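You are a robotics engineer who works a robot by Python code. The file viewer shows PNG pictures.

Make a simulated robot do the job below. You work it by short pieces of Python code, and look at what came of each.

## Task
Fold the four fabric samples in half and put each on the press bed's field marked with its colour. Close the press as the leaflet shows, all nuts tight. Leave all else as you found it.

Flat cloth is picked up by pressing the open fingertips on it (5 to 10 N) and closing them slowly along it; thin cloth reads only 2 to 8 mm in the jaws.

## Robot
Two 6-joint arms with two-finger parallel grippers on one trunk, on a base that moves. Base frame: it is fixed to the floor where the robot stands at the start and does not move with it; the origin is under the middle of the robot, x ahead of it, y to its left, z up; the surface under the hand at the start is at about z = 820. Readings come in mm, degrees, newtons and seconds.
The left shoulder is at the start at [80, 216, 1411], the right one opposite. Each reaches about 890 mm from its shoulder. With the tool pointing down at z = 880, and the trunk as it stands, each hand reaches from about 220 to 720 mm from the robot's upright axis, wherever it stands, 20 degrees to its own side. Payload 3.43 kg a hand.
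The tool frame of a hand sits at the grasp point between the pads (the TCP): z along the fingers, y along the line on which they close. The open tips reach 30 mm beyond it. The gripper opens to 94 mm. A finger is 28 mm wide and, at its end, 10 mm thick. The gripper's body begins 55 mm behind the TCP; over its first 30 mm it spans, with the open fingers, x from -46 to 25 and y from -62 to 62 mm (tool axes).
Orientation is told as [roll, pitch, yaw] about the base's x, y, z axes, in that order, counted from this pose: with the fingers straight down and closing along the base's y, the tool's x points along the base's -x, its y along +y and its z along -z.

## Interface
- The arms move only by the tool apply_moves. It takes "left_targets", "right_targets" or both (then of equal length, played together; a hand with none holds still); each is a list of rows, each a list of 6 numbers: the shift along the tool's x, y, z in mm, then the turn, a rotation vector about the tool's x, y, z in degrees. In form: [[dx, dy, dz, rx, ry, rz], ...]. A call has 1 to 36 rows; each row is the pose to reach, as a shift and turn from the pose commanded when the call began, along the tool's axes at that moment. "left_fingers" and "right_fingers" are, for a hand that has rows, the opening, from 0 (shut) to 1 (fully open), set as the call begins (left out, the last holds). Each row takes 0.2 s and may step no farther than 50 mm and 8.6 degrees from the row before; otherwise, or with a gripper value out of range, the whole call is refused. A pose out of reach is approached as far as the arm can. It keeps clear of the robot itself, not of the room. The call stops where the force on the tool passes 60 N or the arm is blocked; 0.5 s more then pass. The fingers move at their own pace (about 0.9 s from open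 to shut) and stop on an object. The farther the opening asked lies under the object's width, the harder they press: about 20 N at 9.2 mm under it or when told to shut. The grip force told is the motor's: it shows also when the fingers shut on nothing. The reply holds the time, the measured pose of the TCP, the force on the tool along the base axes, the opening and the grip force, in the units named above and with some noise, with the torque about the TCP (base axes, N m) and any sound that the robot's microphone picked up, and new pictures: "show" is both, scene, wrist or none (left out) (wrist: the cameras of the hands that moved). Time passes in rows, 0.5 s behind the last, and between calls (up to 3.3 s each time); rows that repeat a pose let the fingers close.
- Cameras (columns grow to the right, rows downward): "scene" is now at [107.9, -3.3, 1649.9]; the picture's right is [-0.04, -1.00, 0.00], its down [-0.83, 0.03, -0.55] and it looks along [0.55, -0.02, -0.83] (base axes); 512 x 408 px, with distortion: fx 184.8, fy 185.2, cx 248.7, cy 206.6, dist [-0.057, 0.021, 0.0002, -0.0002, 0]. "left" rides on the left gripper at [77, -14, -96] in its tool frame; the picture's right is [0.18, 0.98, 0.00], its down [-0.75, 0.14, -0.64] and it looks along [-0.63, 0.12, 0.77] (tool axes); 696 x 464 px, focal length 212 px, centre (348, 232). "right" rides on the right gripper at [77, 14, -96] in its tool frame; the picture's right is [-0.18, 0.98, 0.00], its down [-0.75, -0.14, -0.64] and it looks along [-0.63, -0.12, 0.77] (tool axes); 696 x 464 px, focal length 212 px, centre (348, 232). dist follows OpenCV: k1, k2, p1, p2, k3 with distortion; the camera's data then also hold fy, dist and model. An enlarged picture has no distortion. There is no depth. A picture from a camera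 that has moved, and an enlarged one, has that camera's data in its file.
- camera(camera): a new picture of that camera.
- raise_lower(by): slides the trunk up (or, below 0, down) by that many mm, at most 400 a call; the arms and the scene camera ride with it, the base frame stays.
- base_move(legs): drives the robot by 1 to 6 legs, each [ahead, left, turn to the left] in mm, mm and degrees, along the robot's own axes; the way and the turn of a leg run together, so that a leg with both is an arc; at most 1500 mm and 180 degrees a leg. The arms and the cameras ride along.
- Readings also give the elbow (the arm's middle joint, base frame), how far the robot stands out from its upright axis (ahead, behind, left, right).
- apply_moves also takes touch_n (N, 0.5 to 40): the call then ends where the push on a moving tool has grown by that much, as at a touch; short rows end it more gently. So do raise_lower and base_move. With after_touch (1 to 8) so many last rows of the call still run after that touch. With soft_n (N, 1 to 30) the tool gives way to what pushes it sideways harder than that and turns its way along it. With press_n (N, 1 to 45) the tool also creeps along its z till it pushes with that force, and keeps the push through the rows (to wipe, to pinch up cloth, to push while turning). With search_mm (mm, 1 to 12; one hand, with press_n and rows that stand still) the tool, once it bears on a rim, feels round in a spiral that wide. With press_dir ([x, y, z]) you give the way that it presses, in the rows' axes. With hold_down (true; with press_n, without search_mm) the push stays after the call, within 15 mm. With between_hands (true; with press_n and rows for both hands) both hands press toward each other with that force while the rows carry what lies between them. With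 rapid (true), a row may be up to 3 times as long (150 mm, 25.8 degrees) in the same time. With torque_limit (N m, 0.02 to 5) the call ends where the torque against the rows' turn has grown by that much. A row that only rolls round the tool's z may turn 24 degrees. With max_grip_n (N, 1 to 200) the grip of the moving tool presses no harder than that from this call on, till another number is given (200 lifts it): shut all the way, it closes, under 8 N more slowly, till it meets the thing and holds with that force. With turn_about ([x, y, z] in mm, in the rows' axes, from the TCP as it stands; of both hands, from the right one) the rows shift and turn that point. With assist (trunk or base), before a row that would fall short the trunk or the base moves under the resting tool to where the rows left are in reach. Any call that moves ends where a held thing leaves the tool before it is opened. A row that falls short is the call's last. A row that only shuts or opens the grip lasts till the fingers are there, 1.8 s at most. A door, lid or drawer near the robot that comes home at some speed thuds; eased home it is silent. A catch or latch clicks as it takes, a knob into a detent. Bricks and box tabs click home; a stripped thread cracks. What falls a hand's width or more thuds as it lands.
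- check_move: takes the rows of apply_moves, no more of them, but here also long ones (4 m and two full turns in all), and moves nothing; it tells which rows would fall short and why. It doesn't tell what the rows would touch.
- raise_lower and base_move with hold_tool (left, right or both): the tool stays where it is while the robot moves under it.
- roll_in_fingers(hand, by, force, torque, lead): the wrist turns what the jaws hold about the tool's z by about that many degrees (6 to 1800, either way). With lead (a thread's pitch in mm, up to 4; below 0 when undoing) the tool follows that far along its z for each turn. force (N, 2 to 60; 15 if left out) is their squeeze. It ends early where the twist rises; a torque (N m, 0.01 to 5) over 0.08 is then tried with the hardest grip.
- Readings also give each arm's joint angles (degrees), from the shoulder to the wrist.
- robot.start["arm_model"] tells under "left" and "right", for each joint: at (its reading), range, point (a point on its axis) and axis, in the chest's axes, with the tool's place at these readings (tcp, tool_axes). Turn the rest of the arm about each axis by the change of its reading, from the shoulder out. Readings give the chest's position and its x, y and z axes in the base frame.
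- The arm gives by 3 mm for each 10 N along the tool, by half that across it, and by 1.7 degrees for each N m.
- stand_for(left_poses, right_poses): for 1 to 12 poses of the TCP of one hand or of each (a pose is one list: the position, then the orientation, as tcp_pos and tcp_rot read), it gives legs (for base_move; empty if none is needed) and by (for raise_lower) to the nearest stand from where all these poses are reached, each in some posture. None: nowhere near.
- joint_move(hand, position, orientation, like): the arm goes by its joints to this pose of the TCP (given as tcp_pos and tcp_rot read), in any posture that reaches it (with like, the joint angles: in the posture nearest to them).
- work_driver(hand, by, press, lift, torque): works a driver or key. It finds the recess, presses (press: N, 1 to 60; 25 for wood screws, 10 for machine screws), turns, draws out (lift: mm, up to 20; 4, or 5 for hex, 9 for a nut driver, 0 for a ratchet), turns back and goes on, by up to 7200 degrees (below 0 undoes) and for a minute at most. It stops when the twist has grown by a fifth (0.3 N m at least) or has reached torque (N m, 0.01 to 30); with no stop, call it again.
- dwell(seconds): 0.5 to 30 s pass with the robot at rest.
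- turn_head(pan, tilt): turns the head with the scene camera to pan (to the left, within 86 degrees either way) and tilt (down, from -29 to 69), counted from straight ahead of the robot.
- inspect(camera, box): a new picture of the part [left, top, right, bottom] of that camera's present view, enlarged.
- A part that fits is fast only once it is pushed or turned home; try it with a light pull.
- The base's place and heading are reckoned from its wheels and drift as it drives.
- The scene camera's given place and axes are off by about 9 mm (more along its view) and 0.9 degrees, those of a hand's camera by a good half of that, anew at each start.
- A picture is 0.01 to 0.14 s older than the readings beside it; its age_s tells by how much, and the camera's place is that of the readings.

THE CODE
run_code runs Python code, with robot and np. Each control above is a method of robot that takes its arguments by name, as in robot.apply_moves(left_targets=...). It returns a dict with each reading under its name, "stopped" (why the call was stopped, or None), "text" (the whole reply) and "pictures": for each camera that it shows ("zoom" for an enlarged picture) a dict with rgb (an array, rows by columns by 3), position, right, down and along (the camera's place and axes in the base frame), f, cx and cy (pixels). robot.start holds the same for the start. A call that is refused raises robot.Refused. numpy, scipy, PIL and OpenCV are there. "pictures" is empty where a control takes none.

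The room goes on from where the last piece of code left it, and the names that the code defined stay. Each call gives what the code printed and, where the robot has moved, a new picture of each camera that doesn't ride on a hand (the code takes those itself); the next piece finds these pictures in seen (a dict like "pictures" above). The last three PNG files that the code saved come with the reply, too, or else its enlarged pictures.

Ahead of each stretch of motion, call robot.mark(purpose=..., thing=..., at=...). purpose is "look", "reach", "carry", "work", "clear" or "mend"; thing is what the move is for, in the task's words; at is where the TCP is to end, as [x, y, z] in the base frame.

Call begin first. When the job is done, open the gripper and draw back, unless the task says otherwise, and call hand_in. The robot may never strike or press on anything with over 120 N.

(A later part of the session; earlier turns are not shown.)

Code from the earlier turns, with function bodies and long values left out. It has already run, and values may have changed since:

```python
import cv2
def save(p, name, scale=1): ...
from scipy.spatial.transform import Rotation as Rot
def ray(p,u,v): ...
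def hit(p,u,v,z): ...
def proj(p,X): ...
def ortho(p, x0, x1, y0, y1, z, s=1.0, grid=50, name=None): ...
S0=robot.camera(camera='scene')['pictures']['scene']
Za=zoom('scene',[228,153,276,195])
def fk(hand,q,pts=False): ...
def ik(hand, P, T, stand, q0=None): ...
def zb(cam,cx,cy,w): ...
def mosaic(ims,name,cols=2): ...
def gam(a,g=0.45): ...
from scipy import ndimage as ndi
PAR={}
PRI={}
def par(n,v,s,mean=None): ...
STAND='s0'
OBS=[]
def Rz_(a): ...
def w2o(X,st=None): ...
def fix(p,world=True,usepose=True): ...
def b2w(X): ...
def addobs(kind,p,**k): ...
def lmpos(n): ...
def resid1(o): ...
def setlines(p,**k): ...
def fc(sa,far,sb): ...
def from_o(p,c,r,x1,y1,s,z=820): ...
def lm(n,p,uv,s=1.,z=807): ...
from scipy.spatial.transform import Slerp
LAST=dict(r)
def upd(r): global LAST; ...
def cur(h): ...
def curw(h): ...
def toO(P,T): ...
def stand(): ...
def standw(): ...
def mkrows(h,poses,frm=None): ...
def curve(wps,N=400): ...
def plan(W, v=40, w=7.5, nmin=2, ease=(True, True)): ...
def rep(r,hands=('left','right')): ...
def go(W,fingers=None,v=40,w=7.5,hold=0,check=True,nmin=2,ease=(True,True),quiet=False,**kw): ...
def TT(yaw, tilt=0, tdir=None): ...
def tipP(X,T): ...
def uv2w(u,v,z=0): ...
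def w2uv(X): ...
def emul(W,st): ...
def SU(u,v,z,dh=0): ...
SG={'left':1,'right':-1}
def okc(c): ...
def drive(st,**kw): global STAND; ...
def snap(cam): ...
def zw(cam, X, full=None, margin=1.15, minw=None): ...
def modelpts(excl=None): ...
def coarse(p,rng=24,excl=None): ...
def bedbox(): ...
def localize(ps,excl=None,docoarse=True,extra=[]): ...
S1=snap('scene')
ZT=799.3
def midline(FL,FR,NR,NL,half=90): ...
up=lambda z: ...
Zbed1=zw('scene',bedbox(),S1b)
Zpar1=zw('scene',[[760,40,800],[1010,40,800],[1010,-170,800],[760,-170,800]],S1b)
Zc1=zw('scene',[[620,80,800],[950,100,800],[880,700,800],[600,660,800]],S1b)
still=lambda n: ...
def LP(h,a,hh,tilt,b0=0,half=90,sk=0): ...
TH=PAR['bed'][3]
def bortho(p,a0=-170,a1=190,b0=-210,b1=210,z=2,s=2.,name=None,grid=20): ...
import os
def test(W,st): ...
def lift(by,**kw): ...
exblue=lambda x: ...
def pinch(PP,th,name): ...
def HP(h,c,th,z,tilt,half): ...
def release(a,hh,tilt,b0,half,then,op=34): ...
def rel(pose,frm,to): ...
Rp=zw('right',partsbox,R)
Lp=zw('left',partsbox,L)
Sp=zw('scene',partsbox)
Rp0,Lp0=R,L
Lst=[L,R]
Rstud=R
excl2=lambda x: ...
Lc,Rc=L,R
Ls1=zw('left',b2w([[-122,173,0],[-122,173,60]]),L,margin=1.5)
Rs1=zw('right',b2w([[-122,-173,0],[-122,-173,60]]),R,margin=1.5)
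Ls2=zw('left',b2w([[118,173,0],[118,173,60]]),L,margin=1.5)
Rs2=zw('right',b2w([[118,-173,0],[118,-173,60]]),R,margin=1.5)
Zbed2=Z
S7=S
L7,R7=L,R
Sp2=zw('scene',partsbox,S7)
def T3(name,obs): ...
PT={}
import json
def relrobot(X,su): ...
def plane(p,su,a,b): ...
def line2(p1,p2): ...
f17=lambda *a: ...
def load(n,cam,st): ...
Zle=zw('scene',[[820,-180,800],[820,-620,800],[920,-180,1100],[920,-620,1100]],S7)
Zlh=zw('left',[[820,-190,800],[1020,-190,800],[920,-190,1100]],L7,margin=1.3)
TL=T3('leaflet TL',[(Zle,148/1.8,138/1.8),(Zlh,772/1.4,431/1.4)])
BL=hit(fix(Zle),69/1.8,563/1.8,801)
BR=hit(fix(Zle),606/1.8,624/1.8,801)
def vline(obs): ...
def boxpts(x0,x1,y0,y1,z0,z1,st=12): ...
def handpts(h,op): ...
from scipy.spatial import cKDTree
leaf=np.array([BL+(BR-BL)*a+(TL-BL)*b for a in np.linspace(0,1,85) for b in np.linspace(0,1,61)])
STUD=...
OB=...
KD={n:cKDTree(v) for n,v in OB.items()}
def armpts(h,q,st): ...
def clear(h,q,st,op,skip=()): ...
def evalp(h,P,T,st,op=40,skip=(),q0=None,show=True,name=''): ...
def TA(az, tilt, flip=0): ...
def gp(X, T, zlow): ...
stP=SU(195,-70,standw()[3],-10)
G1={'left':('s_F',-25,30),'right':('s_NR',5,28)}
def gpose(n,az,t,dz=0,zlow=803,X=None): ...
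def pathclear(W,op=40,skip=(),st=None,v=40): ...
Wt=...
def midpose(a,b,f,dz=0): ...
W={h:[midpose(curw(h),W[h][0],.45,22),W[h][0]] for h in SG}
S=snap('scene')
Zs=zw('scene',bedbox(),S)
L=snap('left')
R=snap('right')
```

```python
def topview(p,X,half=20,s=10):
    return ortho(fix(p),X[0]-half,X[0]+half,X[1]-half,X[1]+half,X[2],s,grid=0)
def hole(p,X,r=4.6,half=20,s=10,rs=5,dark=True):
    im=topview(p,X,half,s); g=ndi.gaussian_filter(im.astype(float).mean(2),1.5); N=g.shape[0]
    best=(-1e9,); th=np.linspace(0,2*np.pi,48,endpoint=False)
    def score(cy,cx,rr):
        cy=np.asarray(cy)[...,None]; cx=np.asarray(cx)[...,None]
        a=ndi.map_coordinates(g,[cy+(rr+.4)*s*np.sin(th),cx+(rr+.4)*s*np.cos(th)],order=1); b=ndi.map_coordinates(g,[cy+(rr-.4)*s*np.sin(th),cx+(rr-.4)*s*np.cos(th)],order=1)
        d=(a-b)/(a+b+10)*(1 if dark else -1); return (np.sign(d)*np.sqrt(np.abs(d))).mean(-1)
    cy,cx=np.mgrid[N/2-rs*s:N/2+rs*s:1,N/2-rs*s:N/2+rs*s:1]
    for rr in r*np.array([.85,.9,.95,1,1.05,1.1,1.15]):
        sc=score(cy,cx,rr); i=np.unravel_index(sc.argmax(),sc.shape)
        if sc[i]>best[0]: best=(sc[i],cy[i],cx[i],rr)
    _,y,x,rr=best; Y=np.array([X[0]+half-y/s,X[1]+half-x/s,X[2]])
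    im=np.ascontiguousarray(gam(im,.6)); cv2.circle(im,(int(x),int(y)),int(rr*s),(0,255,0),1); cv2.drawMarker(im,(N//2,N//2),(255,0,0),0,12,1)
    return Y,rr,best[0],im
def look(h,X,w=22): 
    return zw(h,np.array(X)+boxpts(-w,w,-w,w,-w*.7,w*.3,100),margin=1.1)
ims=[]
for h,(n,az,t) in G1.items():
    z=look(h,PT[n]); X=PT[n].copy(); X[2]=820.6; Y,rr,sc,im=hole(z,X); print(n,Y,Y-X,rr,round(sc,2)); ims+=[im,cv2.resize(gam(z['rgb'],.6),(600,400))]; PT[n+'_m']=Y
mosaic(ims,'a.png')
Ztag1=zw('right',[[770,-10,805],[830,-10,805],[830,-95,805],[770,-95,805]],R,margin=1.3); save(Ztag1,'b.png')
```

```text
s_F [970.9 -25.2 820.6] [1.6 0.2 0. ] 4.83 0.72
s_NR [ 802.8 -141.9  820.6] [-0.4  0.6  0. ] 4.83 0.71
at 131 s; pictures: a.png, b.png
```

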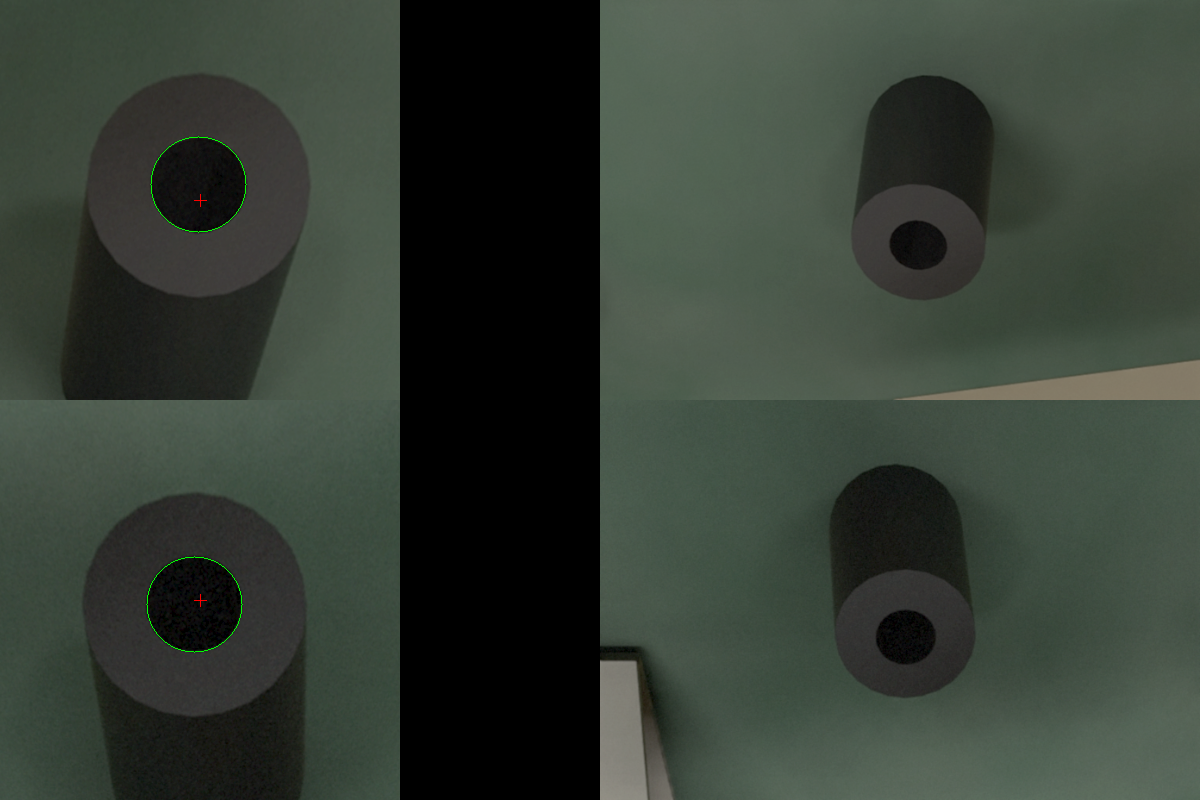

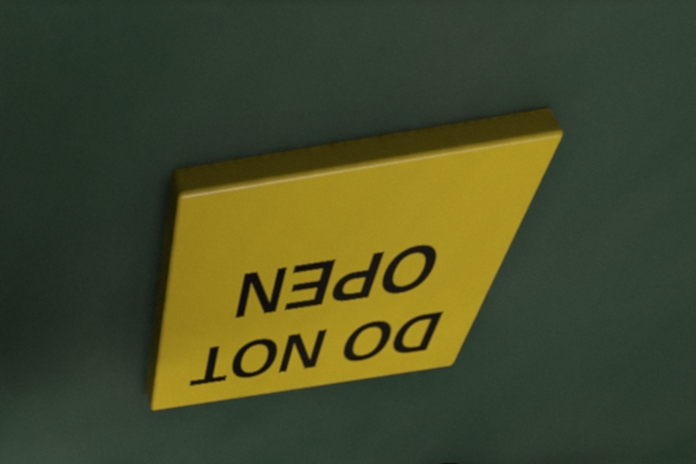

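```python
Pg={h:gpose(n,az,t,X=(PT[n+'_m']+PT[n])/2) for h,(n,az,t) in G1.items()}
r=go({h:[(Pg[h][0]+up(35),Pg[h][1]),Pg[h]] for h in SG},v=26)
r=upd(robot.apply_moves(left_targets=still(3),right_targets=still(3),left_fingers=0,right_fingers=0,max_grip_n=25)); rep(r)
INH={}; ims=[]
for h,(n,az,t) in G1.items():
    X=PT[n+'_m'].copy(); X[2]=821.2; z=look(h,X); Y,rr,sc,im=hole(z,X); P,T=curw(h); INH[h]=T.T@(Y-P); print(n,Y,Y-X,rr,round(sc,2),'in hand',INH[h]); ims+=[im,cv2.resize(gam(z['rgb'],.6),(600,400))]
mosaic(ims,'a.png')
```

```text
left w [959.8 -21.2 834.8] [ -0.2 -29.8 -17.6] F [1.0, 0.4, 1.1] M [-0.04, -0.01, 0.01] width 42.2 grip 0.1 q [-13.0, 50.8, 0.0, 21.6, 1.9, -42.6, -3.4]
right w [ 792.6 -144.3  835.3] [  0.1 -28.1  12.3] F [-1.5, 1.7, 1.5] M [-0.52, -0.15, -0.03] width 41.8 grip 0.1 q [-15.2, 13.3, 0.0, 86.2, -0.1, -71.4, 0.5]
  > left joints allow a turn about the tool's z of: [170.0, -170.0]
  > right joints allow a turn about the tool's z of: [170.0, -170.0]
  > stops so far: 2
left w [959.  -21.1 835. ] [ -0.1 -29.9 -17.6] F [-0.6, -0.2, -0.2] M [-0.03, -0.27, -0.07] width 20.1 grip 20.2 q [-13.0, 49.9, 0.0, 23.4, 1.8, -43.4, -3.2]
right w [ 792.6 -144.3  835.2] [  0.1 -28.   12.3] F [-1.3, 1.5, 0.6] M [-0.46, -0.08, -0.13] width 20.4 grip 19.9 q [-15.2, 13.3, 0.0, 86.1, -0.1, -71.4, 0.5]
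  > left joints allow a turn about the tool's z of: [170.0, -170.0]
  > right joints allow a turn about the tool's z of: [170.0, -170.0]
  > stops so far: 2
s_F [974.4 -25.4 821.2] [ 3.5 -0.2  0. ] 4.83 0.63 in hand [-7.   0.6 19.9]
s_NR [ 806.2 -142.   821.2] [ 3.4 -0.1  0. ] 4.83 0.54 in hand [-5.6 -0.7 18.8]
at 134 s; pictures: scene, a.png
```

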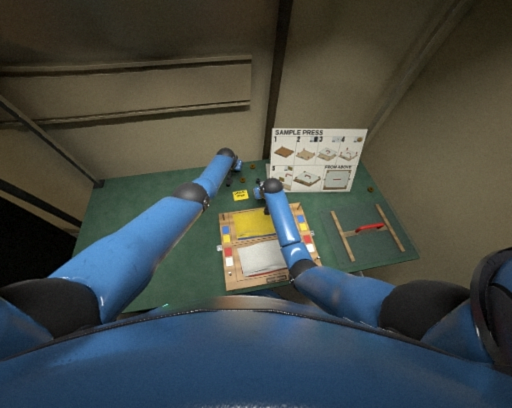

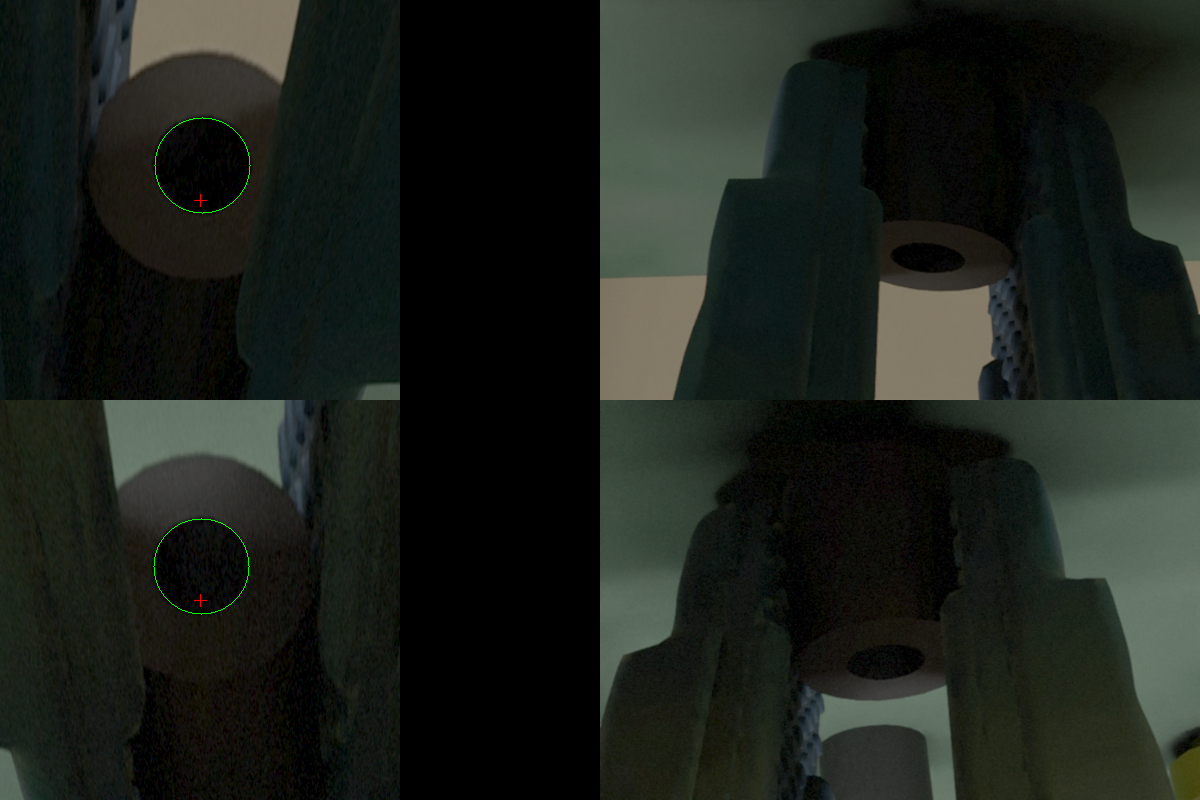

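```python
def tri2(pairs):
    A=np.zeros((3,3));b=np.zeros(3)
    for o,X in pairs:
        d=(X-o)/np.linalg.norm(X-o);M=np.eye(3)-np.outer(d,d);A+=M;b+=M@o
    Y=np.linalg.solve(A,b); return Y,[round(float(np.linalg.norm(np.cross((X-o)/np.linalg.norm(X-o),Y-o))),2) for o,X in pairs]
for h,p in (('left',L),('right',R)):
    n=G1[h][0]; P,T=curw(h); Y=P+T@INH[h]; c=fix(snap(h))['position']
    X,e=tri2([(fix(p)['position'],PT[n+'_m']),(c,Y)]); print(h,X,e,'in hand',T.T@(X-P), 'cam',c)
    z=look(h,X); Y2,rr,sc,im=hole(z,X,r=11,half=20,rs=2,dark=False); print('outer',Y2-X,rr,sc)
```

```text
left [967.9 -24.3 824.1] [0.15, 0.15] in hand [-2.8 -0.3 14.2] cam [843.4  -1.2 879.5]
outer [-0.6  0.2  0. ] 10.45 0.23138333233654026
right [ 800.  -142.3  824.2] [0.26, 0.26] in hand [-1.6  0.3 13.3] cam [ 683.5 -154.6  882. ]
outer [0.6 0.3 0. ] 11.55 0.13957527571858316
at 134 s; pictures: 319_zoom.png, 322_zoom.png
```

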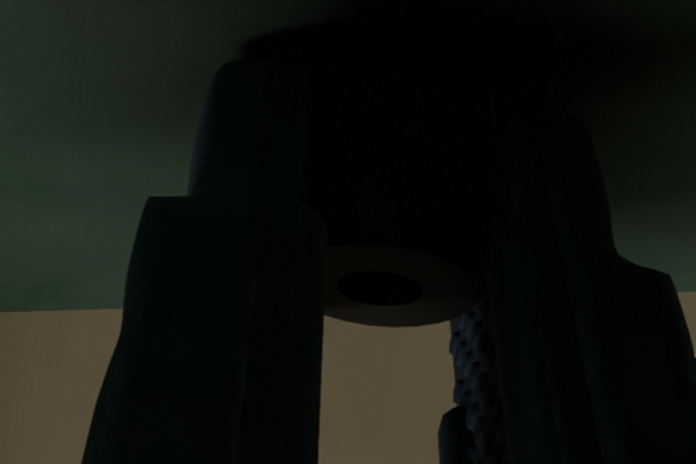

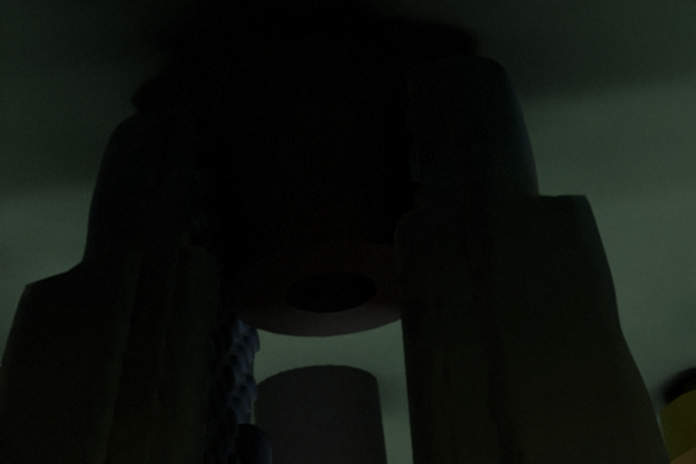

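```python
import time
t0=time.time()
for p in (L7,R7,Lc,Rc,Ls1,Rs1,Ls2,Rs2,Zbed2): print(setlines(p,excl=excl2,win=2.5),end=' ')
for p in (Lp0,Rp0,Rstud,Lst[0],Lst[1]): print(setlines(p,excl=excl2 if p is Rstud else exblue,win=2.5),end=' ')
print(setlines(Zbed1,win=2.5))
def fastsolve(names=None,iters=4):
    names=names or list(PAR); off={}; n=0
    for k in names: off[k]=n; n+=len(PAR[k])
    def deps(o):
        d=['c_'+o['p']['cam']]
        if o['kind']=='tip': return d+['tip']
        d+=[o['p']['pk'],o['p']['st']]
        if o['kind'] in('line','bedpt'): d+=['bed','dim']+o.get('deps',[])
        if o['kind']=='lm': d+=[o['n'],'tab','bed']
        return d
    for it in range(iters):
        H=np.zeros((n,n)); g=np.zeros(n); cost=0
        for o in OBS:
            r0=resid1(o); w=1/np.sqrt(1+r0*r0/4); cols=[];J=[]
            for k in dict.fromkeys(deps(o)):
                if k not in off: continue
                for i in range(len(PAR[k])):
                    PAR[k][i]+=1e-3; J.append((resid1(o)-r0)/1e-3); PAR[k][i]-=1e-3; cols.append(off[k]+i)
            cost+=(w*r0*r0).sum()
            if not cols: continue
            J=np.array(J).T; H[np.ix_(cols,cols)]+=J.T@(J*w[:,None]); g[cols]+=J.T@(w*r0)
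        for k in names:
            i=np.arange(len(PAR[k]))+off[k]; H[i,i]+=1/PRI[k][1]**2; g[i]+=(PAR[k]-PRI[k][0])/PRI[k][1]**2; cost+=(((PAR[k]-PRI[k][0])/PRI[k][1])**2).sum()
        dx=-np.linalg.solve(H,g)
        for k in names: PAR[k]=PAR[k]+dx[off[k]:off[k]+len(PAR[k])]
    C=np.sqrt(np.diag(np.linalg.inv(H)))
    with np.printoptions(precision=2):
        print('cost',round(cost,1))
        for k in names:
            if k[:2] not in('p_','T_','B_'): print(' ',k,PAR[k],'+-',C[off[k]:off[k]+len(PAR[k])])
fastsolve(); print(time.time()-t0)
print([(o['p']['cam'][0],o['p']['st'],round(float(np.sqrt(np.mean(resid1(o)**2))),1)) for o in OBS if o['kind']=='line'])
with np.printoptions(precision=2):
    for k in PAR:
        if k[:3] in('p_l','p_r'): print(k,PAR[k])
```

```text
46 40 57 58 36 29 11 10 119 35 27 45 53 53 206
cost 167.3
  c_scene [ 5.02 -0.7   9.63 -0.46  0.85 -0.55] +- [1.24 1.6  1.11 0.1  0.08 0.06]
  c_left [-1.58 -3.15 -1.37 -0.87 -0.26  0.34] +- [0.25 0.38 0.56 0.09 0.06 0.05]
  c_right [-0.35 -1.39  5.61 -0.36  0.36  0.26] +- [0.26 0.4  0.58 0.11 0.08 0.06]
  bed [ 572.17 -156.93  819.55    7.23] +- [0.44 0.4  0.48 0.07]
  tab [799.99] +- [2.12]
  dim [151.15   4.88 142.57 156.31 185.82  10.81  45.88  51.22  86.69] +- [0.16 0.05 0.19 0.18 0.19 0.2  0.23 0.17 0.2 ]
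  tip [13.61 47.69 29.42] +- [0.14 0.19 0.38]
  s0 [-0. -0. -0.] +- [0. 0. 0.]
  s1 [-0.06  0.06  0.02] +- [0.57 0.55 0.08]
  s2 [1.68 2.27 0.05] +- [1.45 1.47 0.15]
  s3 [5.11 4.42 0.29] +- [0.59 0.65 0.09]
  s4 [3.55 4.49 0.32] +- [1.27 1.25 0.14]
  s5 [3.31 6.12 0.4 ] +- [0.55 0.55 0.08]
  s6 [8.09 4.42 0.46] +- [1.34 1.31 0.14]
  s7 [7.39 6.78 0.52] +- [0.56 0.53 0.07]
  s8 [7.21 7.19 0.51] +- [1.17 1.16 0.15]
0.8101274967193604
[('s', 's0', 0.1), ('l', 's0', 0.2), ('r', 's0', 0.2), ('l', 's0', 0.2), ('r', 's0', 0.1), ('s', 's1', 0.1), ('l', 's1', 0.3), ('r', 's1', 0.2), ('s', 's2', 0.1), ('s', 's3', 0.2), ('l', 's3', 0.3), ('r', 's3', 0.3), ('s', 's4', 0.2), ('s', 's5', 0.1), ('l', 's5', 0.1), ('r', 's5', 0.1), ('s', 's6', 0.1), ('s', 's7', 0.1), ('l', 's7', 0.2), ('r', 's7', 0.1), ('s', 's8', 0.2), ('l', 's7', 0.2), ('r', 's7', 0.1), ('l', 's7', 0.3), ('r', 's7', 0.3), ('l', 's7', 0.4), ('r', 's7', 0.6), ('l', 's7', 2.8), ('r', 's7', 2.7), ('s', 's7', 0.2), ('l', 's3', 0.4), ('r', 's3', 0.4), ('r', 's5', 0.1), ('l', 's5', 0.2), ('r', 's5', 0.2), ('s', 's1', 0.1)]
p_left_s0_156_37_357_32 [-0.07 -0.21 -0.12  0.02 -0.    0.  ]
p_right_s0_149_-108_341_32 [ 0.13  0.33 -0.22 -0.01  0.02  0.04]
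p_left_s1_173_46_357_31 [-0.01 -0.14  0.01  0.01  0.   -0.  ]
p_right_s1_183_-100_341_32 [ 0.12  0.21  0.05 -0.01 -0.    0.01]
p_left_s3_206_48_368_26 [-0.1   0.07 -0.1  -0.01 -0.02 -0.01]
p_right_s3_219_-69_368_19 [ 0.11  0.   -0.03  0.    0.01  0.  ]
p_left_s5_158_49_367_29 [-0.12  0.13 -0.12 -0.01 -0.02 -0.01]
p_right_s5_172_-67_366_22 [-0.18  0.06 -0.01 -0.   -0.   -0.01]
p_left_s7_154_-2_365_28 [-0.23  0.06 -0.04 -0.01 -0.02 -0.01]
p_right_s7_167_-120_365_22 [-0.15 -0.19  0.1   0.01 -0.01 -0.01]
p_left_s7_104_-6_330_30 [-0.13  0.02 -0.   -0.01 -0.01  0.01]
p_right_s7_118_-123_331_22 [-0.1   0.12  0.07 -0.01 -0.   -0.  ]
p_left_s7_114_-5_311_30 [-0.45 -0.19  0.    0.    0.01  0.01]
p_right_s7_127_-121_311_23 [-0.14 -0.12  0.18  0.01 -0.03 -0.01]
p_left_s3_223_46_342_13 [ 0.04  0.04  0.13  0.    0.01 -0.  ]
p_right_s3_228_-72_341_10 [-0.21  0.08 -0.   -0.01  0.01  0.  ]
p_right_s5_158_-22_342_13 [-0.19  0.29  0.2  -0.02 -0.01 -0.01]
p_left_s5_115_-4_309_30 [-0.36  0.15  0.1  -0.02 -0.02  0.01]
p_right_s5_129_-121_309_22 [-0.1  -0.01 -0.03 -0.   -0.   -0.01]
at 134 s; pictures: none, as the robot has not moved
```

```python
OBS[:]=[o for o in OBS if not(o['kind']=='line' and o['p'].get('uid') in(Ls2['uid'],Rs2['uid']))]
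fastsolve()
TH=PAR['bed'][3]
names=[n[:-5] for n in sorted(os.listdir('pics')) if n.endswith('zoom.json') and int(n[:3])>=298]
def findzoom(p):
    out=[]
    for n in names:
        j=json.load(open('pics/%s.json'%n))
        if np.linalg.norm(np.array(j['position'])-p['position'])<1.5: out.append((n,j['f']))
    return out
print(findzoom(L),findzoom(R))
def meas(p,X,**k):
    Y,rr,sc,im=hole(p,X,**k); return (fix(p)['position'],Y),rr,sc,im
ims=[]
for h,p in (('left',L),('right',R)):
    n=G1[h][0]; z1=load(findzoom(p)[0][0],h,STAND); P,T=curw(h); X=np.array([967.9,-24.3,824]) if h=='left' else np.array([800,-142.3,824.])
    z2=look(h,X); m1=meas(z1,X); m2=meas(z2,X); X,e=tri2([m1[0],m2[0]]); INH[h]=T.T@(X-P); print(h,X,e,m1[1:3],m2[1:3],'in hand',INH[h]); ims+=[m1[3],m2[3]]
mosaic(ims,'a.png',4)
PT['s_NR']=T3('spacer NR',[(Rp,468,146),(Sp2,1037-696,723-464),(Zpar1,340,263),(Za,675/1.8,535/1.8)])
PT['s_MR']=T3('spacer MR',[(Rp,281,177),(Sp2,1037-696,653-464),(Zpar1,338,190),(Za,642/1.8,342/1.8)])
PT['s_F']=T3('spacer F',[(Rp,280,372),(Lp,1219-696,263),(Sp,230,575-464),(Sp2,927-696,582-464),(Za,310/1.8,182/1.8)])
PT['s_L']=T3('spacer L',[(Lp,1102-696,177),(Sp,169,641-464),(Sp2,873-696,648-464),(Za,196/1.8,381/1.8)])
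PT['nA']=T3('nut A',[(Rp,147,228),(Lp,1137-696,362),(Sp2,1019-696,583-464),(Za,554/1.8,158/1.8)])
PT['nB']=T3('nut B',[(Rp,366,313),(Lp,1056-696,288),(Sp,260,641-464),(Sp2,955-696,644-464),(Za,413/1.8,345/1.8)])
```

```text
cost 120.0
  c_scene [ 4.99 -0.55  9.55 -0.45  0.85 -0.55] +- [1.24 1.6  1.11 0.1  0.08 0.07]
  c_left [-1.53 -3.26 -1.38 -0.9  -0.28  0.32] +- [0.28 0.39 0.59 0.1  0.08 0.06]
  c_right [-0.53 -1.44  5.67 -0.37  0.41  0.3 ] +- [0.27 0.4  0.59 0.11 0.08 0.06]
  bed [ 572.2  -156.88  819.71    7.22] +- [0.44 0.4  0.48 0.07]
  tab [799.82] +- [2.24]
  dim [151.15   4.87 142.55 156.29 185.74  11.    46.    51.64  86.76] +- [0.16 0.05 0.19 0.18 0.2  0.19 0.23 0.18 0.2 ]
  tip [13.62 47.69 29.45] +- [0.14 0.2  0.38]
  s0 [-0. -0. -0.] +- [0. 0. 0.]
  s1 [-0.02  0.05 -0.  ] +- [0.57 0.55 0.08]
  s2 [1.68 2.28 0.04] +- [1.45 1.47 0.15]
  s3 [5.26 4.42 0.26] +- [0.59 0.65 0.09]
  s4 [3.57 4.51 0.33] +- [1.27 1.25 0.14]
  s5 [3.45 6.17 0.4 ] +- [0.55 0.56 0.08]
  s6 [8.13 4.42 0.46] +- [1.34 1.32 0.14]
  s7 [7.57 6.86 0.52] +- [0.56 0.54 0.07]
  s8 [7.28 7.23 0.51] +- [1.17 1.16 0.15]
[('305_zoom', 1268.8)] [('307_zoom', 1267.7), ('308_zoom', 916.2)]
left [969.2 -24.8 823.5] [0.19, 0.19] (np.float64(4.6), np.float64(0.7293000225048699)) (np.float64(4.6), np.float64(0.6373771363653133)) in hand [-3.8 -0.3 15.5]
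right [ 801.5 -142.4  823.4] [0.31, 0.31] (np.float64(4.6), np.float64(0.7207206827294046)) (np.float64(4.6), np.float64(0.5657999680303025)) in hand [-2.7  0.1 14.7]
spacer NR w [ 802.5 -142.1  821.5] uv [ 778.3 -241.9  821.5] b [230.3 -14.3   1.8] err [0.3 0.4 0.1 0.2]
spacer MR w [ 888.5 -137.5  822.5] uv [ 864.2 -248.1  822.5] b [316.3 -20.5   2.7] err [0.5 0.6 0.5 0.5]
spacer F w [968.2 -25.5 822.6] uv [ 957.3 -147.   822.6] b [409.4  80.6   2.9] err [0.4 1.2 0.4 1.  0.3]
spacer L w [874.7  15.7 822. ] uv [869.7 -94.3 822. ] b [321.8 133.2   2.3] err [0.7 0.7 1.4 0.3]
nut A w [ 988.2 -115.1  813.7] uv [ 965.9 -238.4  813.7] b [418.  -10.9  -6. ] err [0.1 0.1 0.3 0.5]
nut B w [898.7 -59.3 812.8] uv [ 884.1 -171.8  812.8] b [336.2  55.7  -7. ] err [0.9 1.8 0.8 0.8 0.5]
at 134 s; pictures: a.png
```

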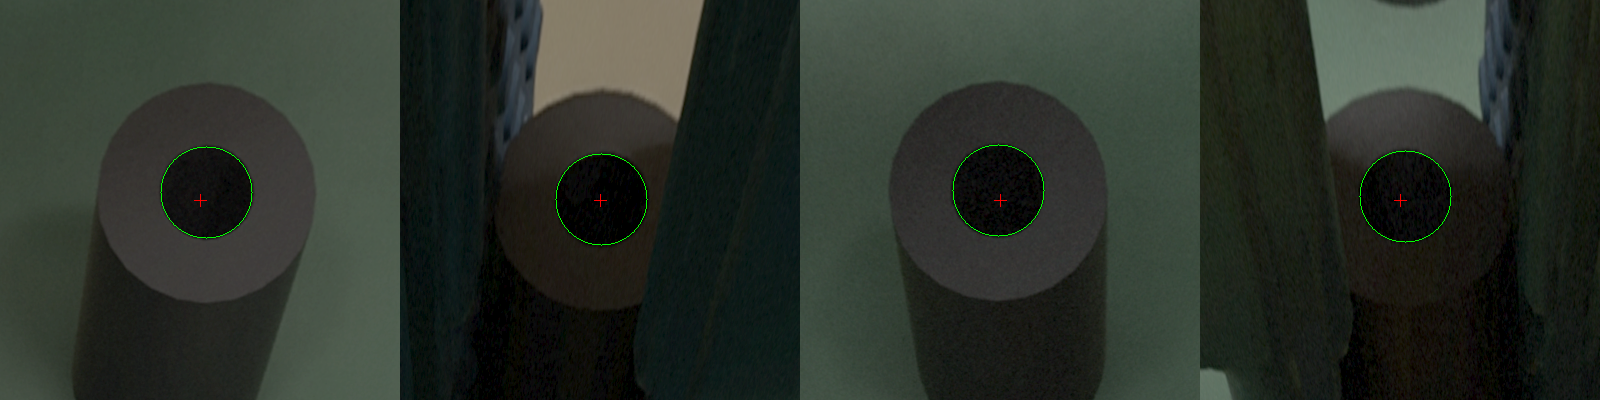

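```python
STUD={n:b2w([a,b,0]) for n,(a,b) in dict(FL=(121.5,172.3),FR=(121.5,-172.3),NL=(-121.5,172.3),NR=(-121.5,-172.3)).items()}
ZB=PAR['bed'][2]; HS=52.
BOT={h:INH[h]-24*(curw(h)[1].T@np.array([0,0,1.])) for h in SG}
TG={h:curw(h)[1] for h in SG}; AZ0={h:G1[h][1] for h in SG}
def over(h,X,z,az): 
    T=Rz_(az-AZ0[h])@TG[h]; return np.array([X[0],X[1],z])-T@BOT[h],T
D1={'left':('FL',-20),'right':('FR',-5)}
def bot(h): P,T=curw(h); return P+T@BOT[h]
W={}
for h,(n,az) in D1.items():
    b=bot(h); e=STUD[n]
    W[h]=[over(h,b+(e-b)*.02,ZT+45,AZ0[h]),over(h,b+(e-b)*.3+uv2w(-25 if h=='right' else 0,0),ZB+HS+32,AZ0[h]*.7+az*.3),over(h,e+(b-e)*.12,ZB+HS+34,az),over(h,e,ZB+HS+14,az)]
pathclear(W,op=22,skip=('s_F','s_NR'))
robot.mark(purpose='carry',thing='spacers onto the far studs',at=list(map(float,w2o(over('left',STUD['FL'],ZB,-20)[0]))))
r=go(W,v=36)
for n in ('s_F','s_NR'): KD.pop(n)
ims=[]; Zst={}
for h,(n,az) in D1.items():
    z=zw(h,STUD[n]+boxpts(-15,15,-15,15,0,HS+35,100),margin=1.1); Zst[h]=z; im=np.ascontiguousarray(gam(z['rgb'],.6))
    for zz,rr in ((0,4),(HS,2.8),(HS-1.2,4)):
        for t in np.linspace(0,6.28,16): 
            u=proj(fix(z),STUD[n]+[rr*np.cos(t),rr*np.sin(t),zz])[0]; cv2.circle(im,(int(u[0]),int(u[1])),1,(0,255,0),-1)
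    for t in np.linspace(0,6.28,24):
        u=proj(fix(z),bot(h)+[11*np.cos(t),11*np.sin(t),0])[0]; cv2.circle(im,(int(u[0]),int(u[1])),1,(255,0,0),-1)
    ims.append(im)
mosaic(ims,'a.png')
```

```text
left 11 [('studs', (18, 10)), ('nB', (38, 0)), ('cloth', (53, 10)), ('nA', (56, 0))]
right 11 [('studs', (18, 10)), ('leaf', (33, 0)), ('cloth', (35, 0)), ('bed', (55, 0))]
left w [659.9  32.5 920.9] [ -0.  -29.7 -13. ] F [-1.0, 0.0, 0.3] M [0.08, -0.33, 0.27] width 20.1 grip 20.2 q [-20.1, -6.1, 0.0, 124.5, -4.7, -89.0, 8.3]
right w [ 704.7 -312.7  922. ] [ -0.1 -28.    2.5] F [-2.7, 1.4, 1.1] M [-0.25, -0.21, -0.01] width 20.4 grip 19.8 q [6.7, 1.4, 0.0, 117.2, 5.3, -91.1, -10.1]
  > left joints allow a turn about the tool's z of: [180.0, -160.0]
  > right joints allow a turn about the tool's z of: [180.0, -160.0]
  > stops so far: 2
at 136 s; pictures: scene, a.png
```

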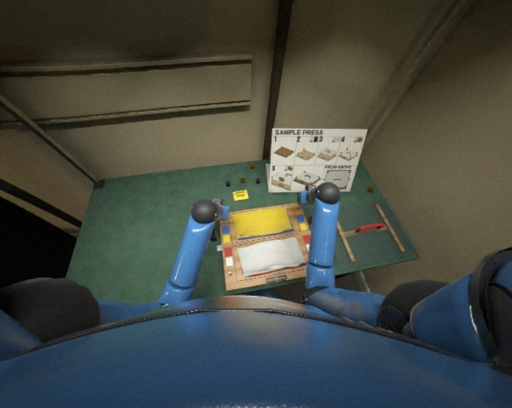

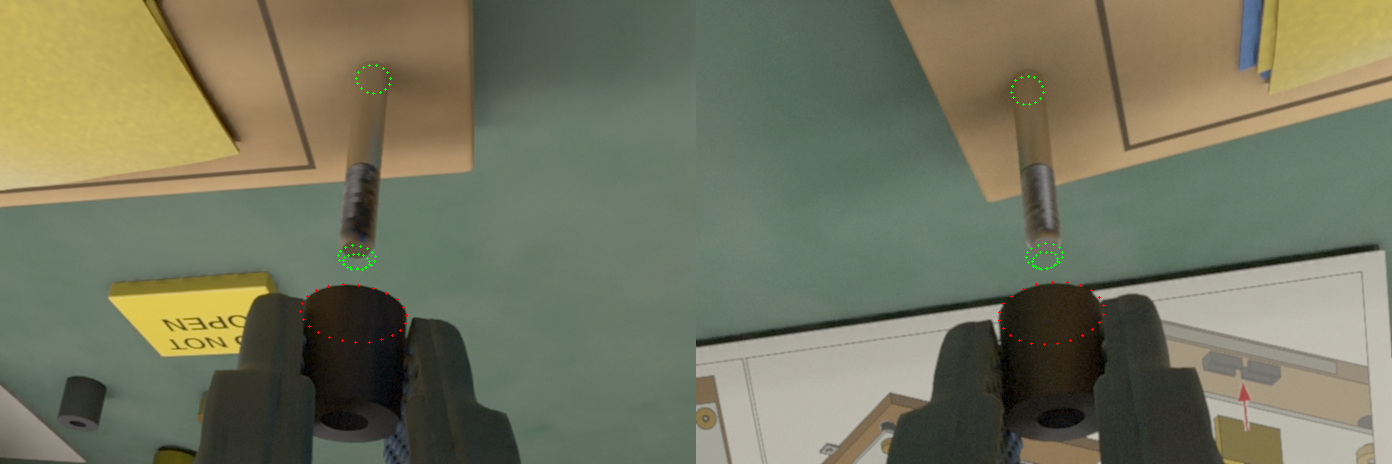

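```python
L8=snap('left');R8=snap('right')
Zt={h:zw(h,STUD[n]+boxpts(-6,6,-6,6,0,HS,100),margin=1.1) for h,(n,az) in D1.items()}
def crop(p,X,w=30,s=8,g=.6):
    u=proj(fix(p),X)[0]; x0,y0=int(u[0])-w,int(u[1])-w; im=cv2.warpAffine(gam(p['rgb'],g),np.array([[s,0,-x0*s],[0,s,-y0*s]],float),(2*w*s,2*w*s),flags=cv2.INTER_CUBIC)
    cv2.drawMarker(im,(int((u[0]-x0)*s),int((u[1]-y0)*s)),(0,255,0),0,8,1); return im,(x0,y0,s)
SV=[(Zt['left'],'FL',40,4),(Zt['right'],'FR',40,4),(Zs,'FL',10,16),(Zs,'FR',10,16),(Zs,'NL',10,16),(Zs,'NR',10,16),(Zbed1,'NR',10,16),(Zbed1,'FR',10,16)]
CR=[crop(p,STUD[n]+up(50.5),w,s) for p,n,w,s in SV]
CB=[crop(p,STUD[n],w,s) for p,n,w,s in SV[:2]]
mosaic([c[0] for c in CR+CB],'a.png',4)
print([setlines(p,excl=excl2,win=2.5) for p in (L8,R8,Zst['left'],Zst['right'])])
```

```text
[20, 17, 6, 6]
at 136 s; pictures: a.png
```

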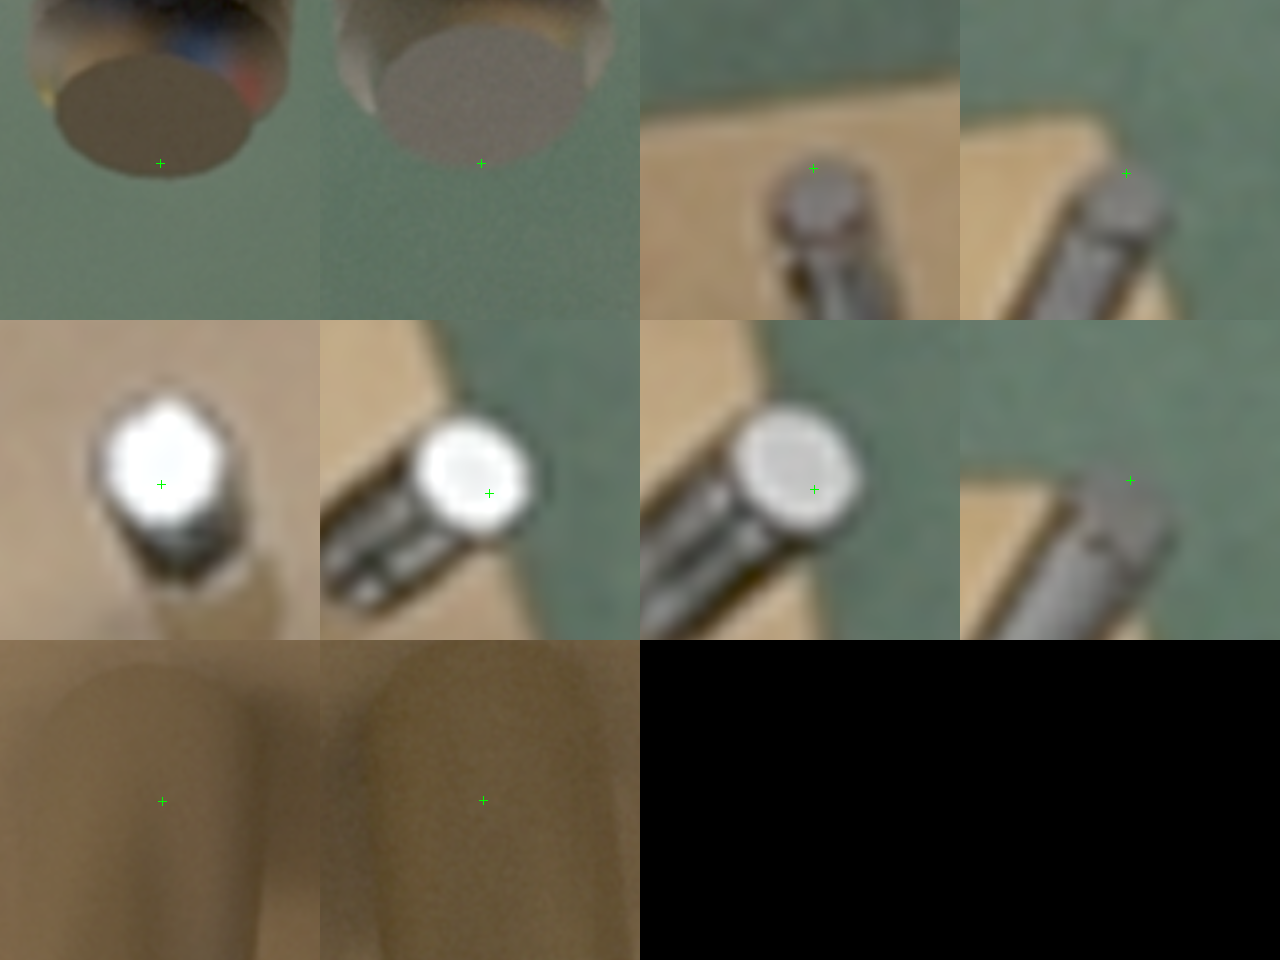

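```python
par('stud',[120,172,50,0,0],[3,3,3,1,1])
SN=dict(FL=(1,1),FR=(1,-1),NL=(-1,1),NR=(-1,-1))
def studf(n): return lambda: np.array([SN[n][0]*PAR['stud'][0]+PAR['stud'][3],SN[n][1]*PAR['stud'][1]+PAR['stud'][4],PAR['stud'][2]])
for (p,n,w,s),(im,(x0,y0,s)),(u,v) in zip(SV,CR,[(154,116),(161,95),(184,198),(164,204),(164,143),(152,153),(157,148),(164,188)]):
    addobs('bedpt',p,f=studf(n),uv=np.array([x0+u/s,y0+v/s]),s=2. if s==4 else .6,deps=['stud'])
addobs('bedpt',Ls1,f=studf('NL'),uv=np.array([498,287]),s=3,deps=['stud']); addobs('bedpt',Rs1,f=studf('NR'),uv=np.array([215,277]),s=3,deps=['stud'])
fastsolve()
print([np.round(resid1(o),1).tolist() for o in OBS if o.get('deps')])
with np.printoptions(precision=2): print(PAR[L8['pk']],PAR[R8['pk']])
STUD={n:b2w(studf(n)()*[1,1,0]) for n in SN}; HS=PAR['stud'][2]; ZB=PAR['bed'][2]; TH=PAR['bed'][3]
# stud as seen from the hand itself (no per-picture correction), and spacer in the same picture
for h,(n,az) in D1.items():
    P,T=curw(h); z=look(h,P+T@INH[h]); Y,rr,sc,im=hole(z,P+T@INH[h]); 
    o=[o for o in OBS if o.get('deps') and o['p']['cam']==h and o['p']['st']==STAND][0]
    Xs=hit(fix(o['p'],usepose=False),*o['uv'],ZB+HS); print(h,'stud',STUD[n],'by hand',Xs,'spacer bottom',bot(h),'top remeasured',Y-(P+T@INH[h]),rr)
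```

```text
cost 128.3
  c_scene [ 4.93 -0.61  9.67 -0.45  0.86 -0.55] +- [1.17 1.47 1.06 0.1  0.07 0.06]
  c_left [-1.57 -3.3  -1.41 -0.92 -0.27  0.34] +- [0.26 0.37 0.56 0.09 0.07 0.06]
  c_right [-0.54 -1.41  5.72 -0.36  0.42  0.31] +- [0.25 0.38 0.56 0.1  0.07 0.06]
  bed [ 572.19 -156.85  819.69    7.21] +- [0.44 0.4  0.46 0.07]
  tab [800.03] +- [2.15]
  dim [151.15   4.87 142.5  156.28 185.71  11.    45.99  51.64  86.83] +- [0.15 0.05 0.18 0.17 0.18 0.19 0.23 0.18 0.18]
  tip [13.61 47.68 29.44] +- [0.14 0.19 0.37]
  s0 [-0. -0. -0.] +- [0. 0. 0.]
  s1 [-0.02  0.05 -0.01] +- [0.56 0.55 0.08]
  s2 [1.7  2.22 0.04] +- [1.43 1.45 0.14]
  s3 [5.27 4.4  0.26] +- [0.58 0.64 0.09]
  s4 [3.53 4.48 0.32] +- [1.25 1.23 0.14]
  s5 [3.51 6.18 0.39] +- [0.54 0.55 0.08]
  s6 [8.15 4.39 0.46] +- [1.32 1.29 0.14]
  s7 [7.61 6.89 0.52] +- [0.56 0.52 0.07]
  s8 [6.89 7.25 0.49] +- [0.71 0.55 0.09]
  stud [120.14 172.09  49.26   0.13   0.04] +- [0.22 0.19 0.35 0.36 0.13]
[[-0.4, -0.1], [-0.4, -0.2], [-0.4, -0.5], [-0.1, -0.5], [0.1, 0.0], [-0.2, 0.3], [-0.1, 0.2], [0.0, -0.0], [-0.2, -0.3], [-0.4, 0.3]]
[ 0.06 -0.05 -0.17  0.   -0.01  0.02] [-0.03  0.38 -0.04 -0.02  0.    0.01]
left stud [669.9  29.  819.7] by hand [670.1  29.1 868.9] spacer bottom [670.   29.8 885.4] top remeasured [-0.3  0.2  0. ] 4.6
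right stud [ 713.1 -312.4  819.7] by hand [ 712.6 -312.3  868.9] spacer bottom [ 713.5 -312.4  886.2] top remeasured [ 1.  -0.5  0. ] 4.6
at 136 s; pictures: 341_zoom.png, 343_zoom.png
```

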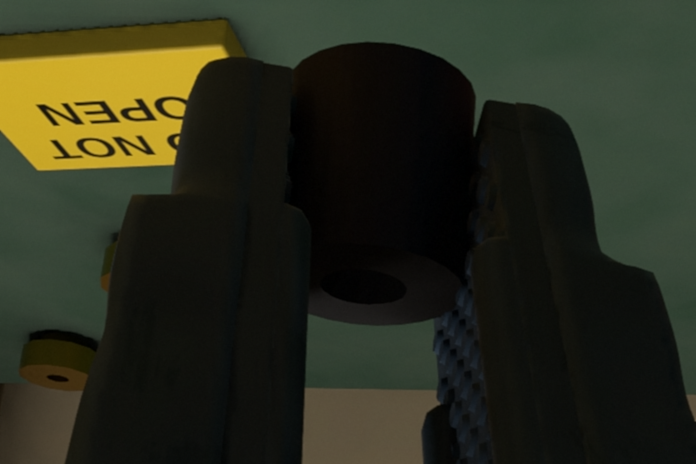

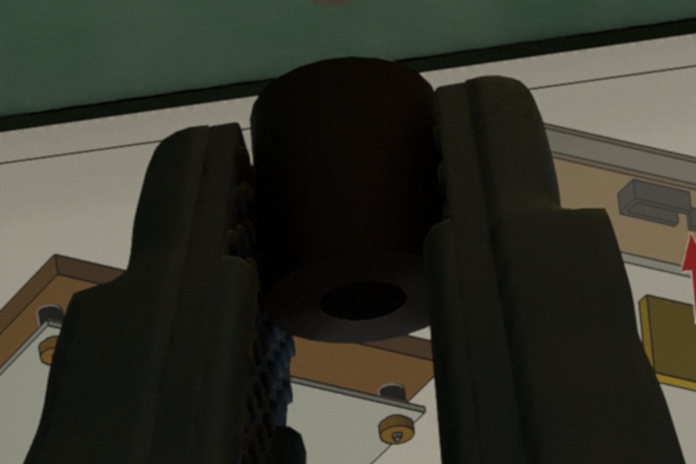

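```python
tg={'left':np.array([670.1,29.0]),'right':np.array([712.4,-312.1])}
W={h:[over(h,tg[h],ZB+HS+5,az),over(h,tg[h],ZB+.6,az)] for h,(n,az) in D1.items()}
r=go(W,v=6,touch_n=9)
print([bot(h)-[0,0,ZB] for h in SG])
L=snap('left');R=snap('right')
mosaic([gam(zb(h,348,190,260)['rgb'],.6) for h in SG],'a.png')
```

```text
STOPPED: stopped in row 9 (left hand): the force on the tool changed by as much as was asked; the commanded pose now lies on the row's line, as far along as the tool got
left w [659.5  31.6 884.7] [  0.  -30.3 -12.5] F [2.1, 0.7, -0.9] M [-0.09, -0.02, 0.02] width 20.1 grip 20.0 q [-20.5, -8.2, 0.0, 119.5, -5.3, -81.4, 9.8]
right w [ 703.2 -312.7  884.3] [ -0.1 -28.3   2.5] F [-1.0, -0.7, 0.4] M [-0.22, -0.07, 0.12] width 20.4 grip 20.7 q [6.7, -0.8, 0.0, 112.5, 5.4, -83.9, -10.8]
  > left joints allow a turn about the tool's z of: [180.0, -160.0]
  > right joints allow a turn about the tool's z of: [180.0, -160.0]
  > stops so far: 2
  > stopped in row 9 (left hand): the force on the tool changed by as much as was asked; the commanded pose now lies on the row's line, as far along as the tool got
[array([670.4,  28.9,  29.6]), array([ 712.7, -312.4,   28.9])]
at 139 s; pictures: scene, a.png
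```

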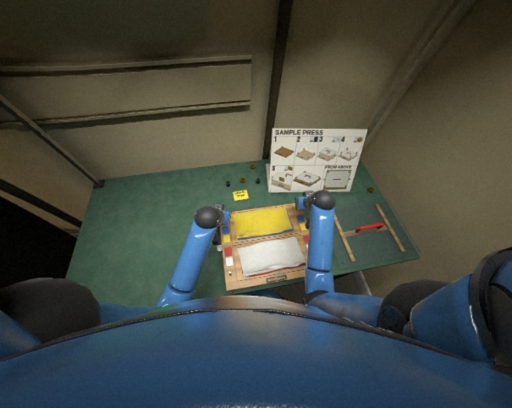

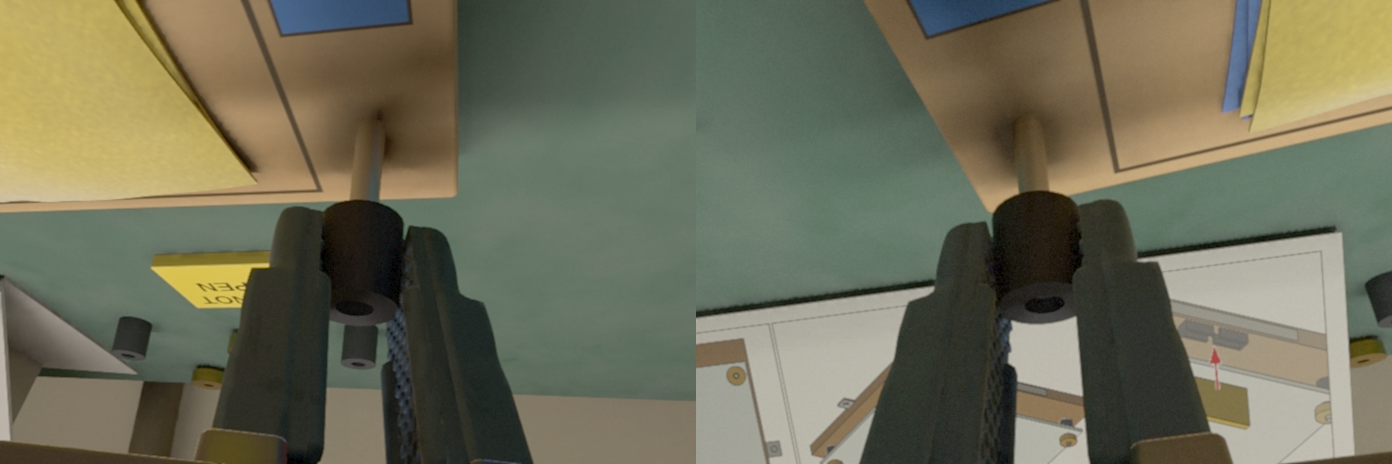

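```python
tg['left']=tg['left']+[.5,.2]
W={h:[over(h,tg[h],ZB+.5,az)] for h,(n,az) in D1.items()}
r=go(W,v=6,touch_n=14)
print([bot(h)-[0,0,ZB] for h in SG])
mosaic([gam(zb(h,348,190,260)['rgb'],.6) for h in SG],'a.png')
```

```text
left w [659.8  31.4 855.3] [ -0.1 -29.9 -12.4] F [-1.4, 0.1, 0.4] M [0.26, -0.37, 0.18] width 20.1 grip 20.2 q [-20.4, -9.0, 0.0, 115.0, -5.2, -76.6, 10.2]
right w [ 702.4 -312.8  855.8] [  0.5 -27.8   1.7] F [-2.2, -0.5, 1.9] M [-0.12, -0.12, 0.09] width 20.4 grip 19.1 q [6.8, -1.6, 0.0, 108.3, 5.6, -79.4, -10.7]
  > left joints allow a turn about the tool's z of: [180.0, -160.0]
  > right joints allow a turn about the tool's z of: [180.0, -160.0]
  > stops so far: 2
[array([670.5,  28.7,   0.1]), array([ 711.6, -312.2,    0.3])]
at 141 s; pictures: scene, a.png
```

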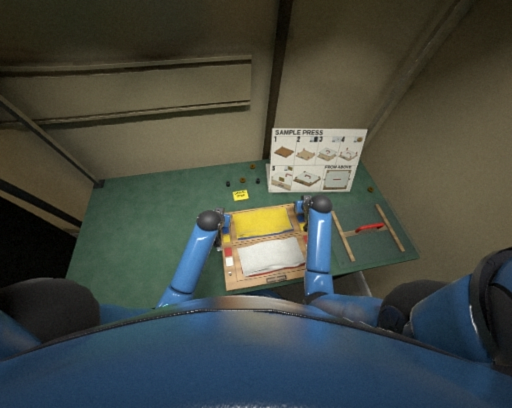

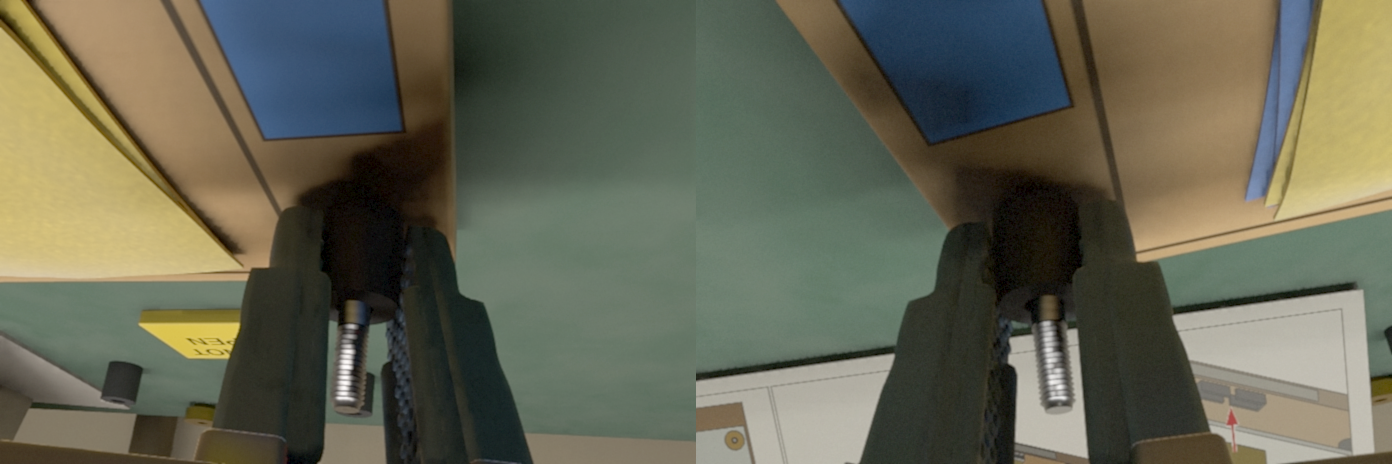

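```python
def handhand(qs,st,op=42):
    S={}
    for h in SG:
        P,T,C=armpts(h,qs[h],st); F,B=handpts(h,op); X=np.vstack([F,B])@T.T+P; S[h]=np.vstack([C,np.c_[X,np.zeros(len(X))]])
    a,b=S['left'],S['right']; from scipy.spatial.distance import cdist
    return (cdist(a[:,:3],b[:,:3])-a[:,3:]-b[:,3]).min()
def pathclear(W,op=40,skip=(),st=None,v=40):
    pl=plan(W,v); st=st or standw(); Q={h:np.array(LAST[h+'_joint angles']) for h in SG}; worst={h:{} for h in pl}; hh=(1e9,)
    for i in range(len(next(iter(pl.values())))):
        for h in pl:
            Q[h],e,el=ik(h,*pl[h][i],st,Q[h])
            for n,c in clear(h,Q[h],st,op,skip).items():
                if c<worst[h].get(n,(1e9,))[0]: worst[h][n]=(round(c),i)
        hh=min(hh,(round(handhand(Q,st,op)),i))
    for h in pl: print(h,len(pl[h]),sorted(worst[h].items(),key=lambda x:x[1])[:4],Q[h].round())
    print('hand-hand',hh)
for n in ('s_MR','s_L'): PT[n][2]=823.4; PT[n][0]-=.7
G2={'left':('s_L',-65,24),'right':('s_MR',-38,29)}
W={}
for h in SG:
    P,T=curw(h); g=gpose(*G2[h],dz=85)
    W[h]=[(P+up(35),T),midpose((P+up(80),T),g,.12),midpose((P+up(80),T),g,.6,8)+(), g]
W['right'][2]=(W['right'][2][0]+uv2w(-20,20),W['right'][2][1])
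pathclear(W,skip=('studs',)); 
pathclear({h:W[h]+[gpose(*G2[h])] for h in SG},skip=('studs','s_L','s_MR','bed'))
print(emul({h:W[h]+[gpose(*G2[h])] for h in SG},standw())['text'])
```

```text
left 10 [('cloth', (10, 0)), ('bed', (20, 0)), ('s_L', (68, 9)), ('table', (91, 0))] [ -5.  33.   0.  73.  18. -90. -48.]
right 10 [('cloth', (11, 0)), ('leaf', (15, 8)), ('bed', (21, 0)), ('s_MR', (69, 9))] [-22.  34.   0.  68. -22. -83.  49.]
hand-hand (35, 9)
left 13 [('cloth', (10, 0)), ('nB', (42, 12)), ('table', (68, 12)), ('back', (124, 12))] [ -5.  32.   0.  58.  19. -75. -52.]
right 13 [('cloth', (11, 0)), ('leaf', (15, 8)), ('nB', (23, 12)), ('table', (56, 12))] [-22.  35.   0.  52. -23. -69.  55.]
hand-hand (35, 9)
every row is in reach
at 141 s; pictures: scene
```

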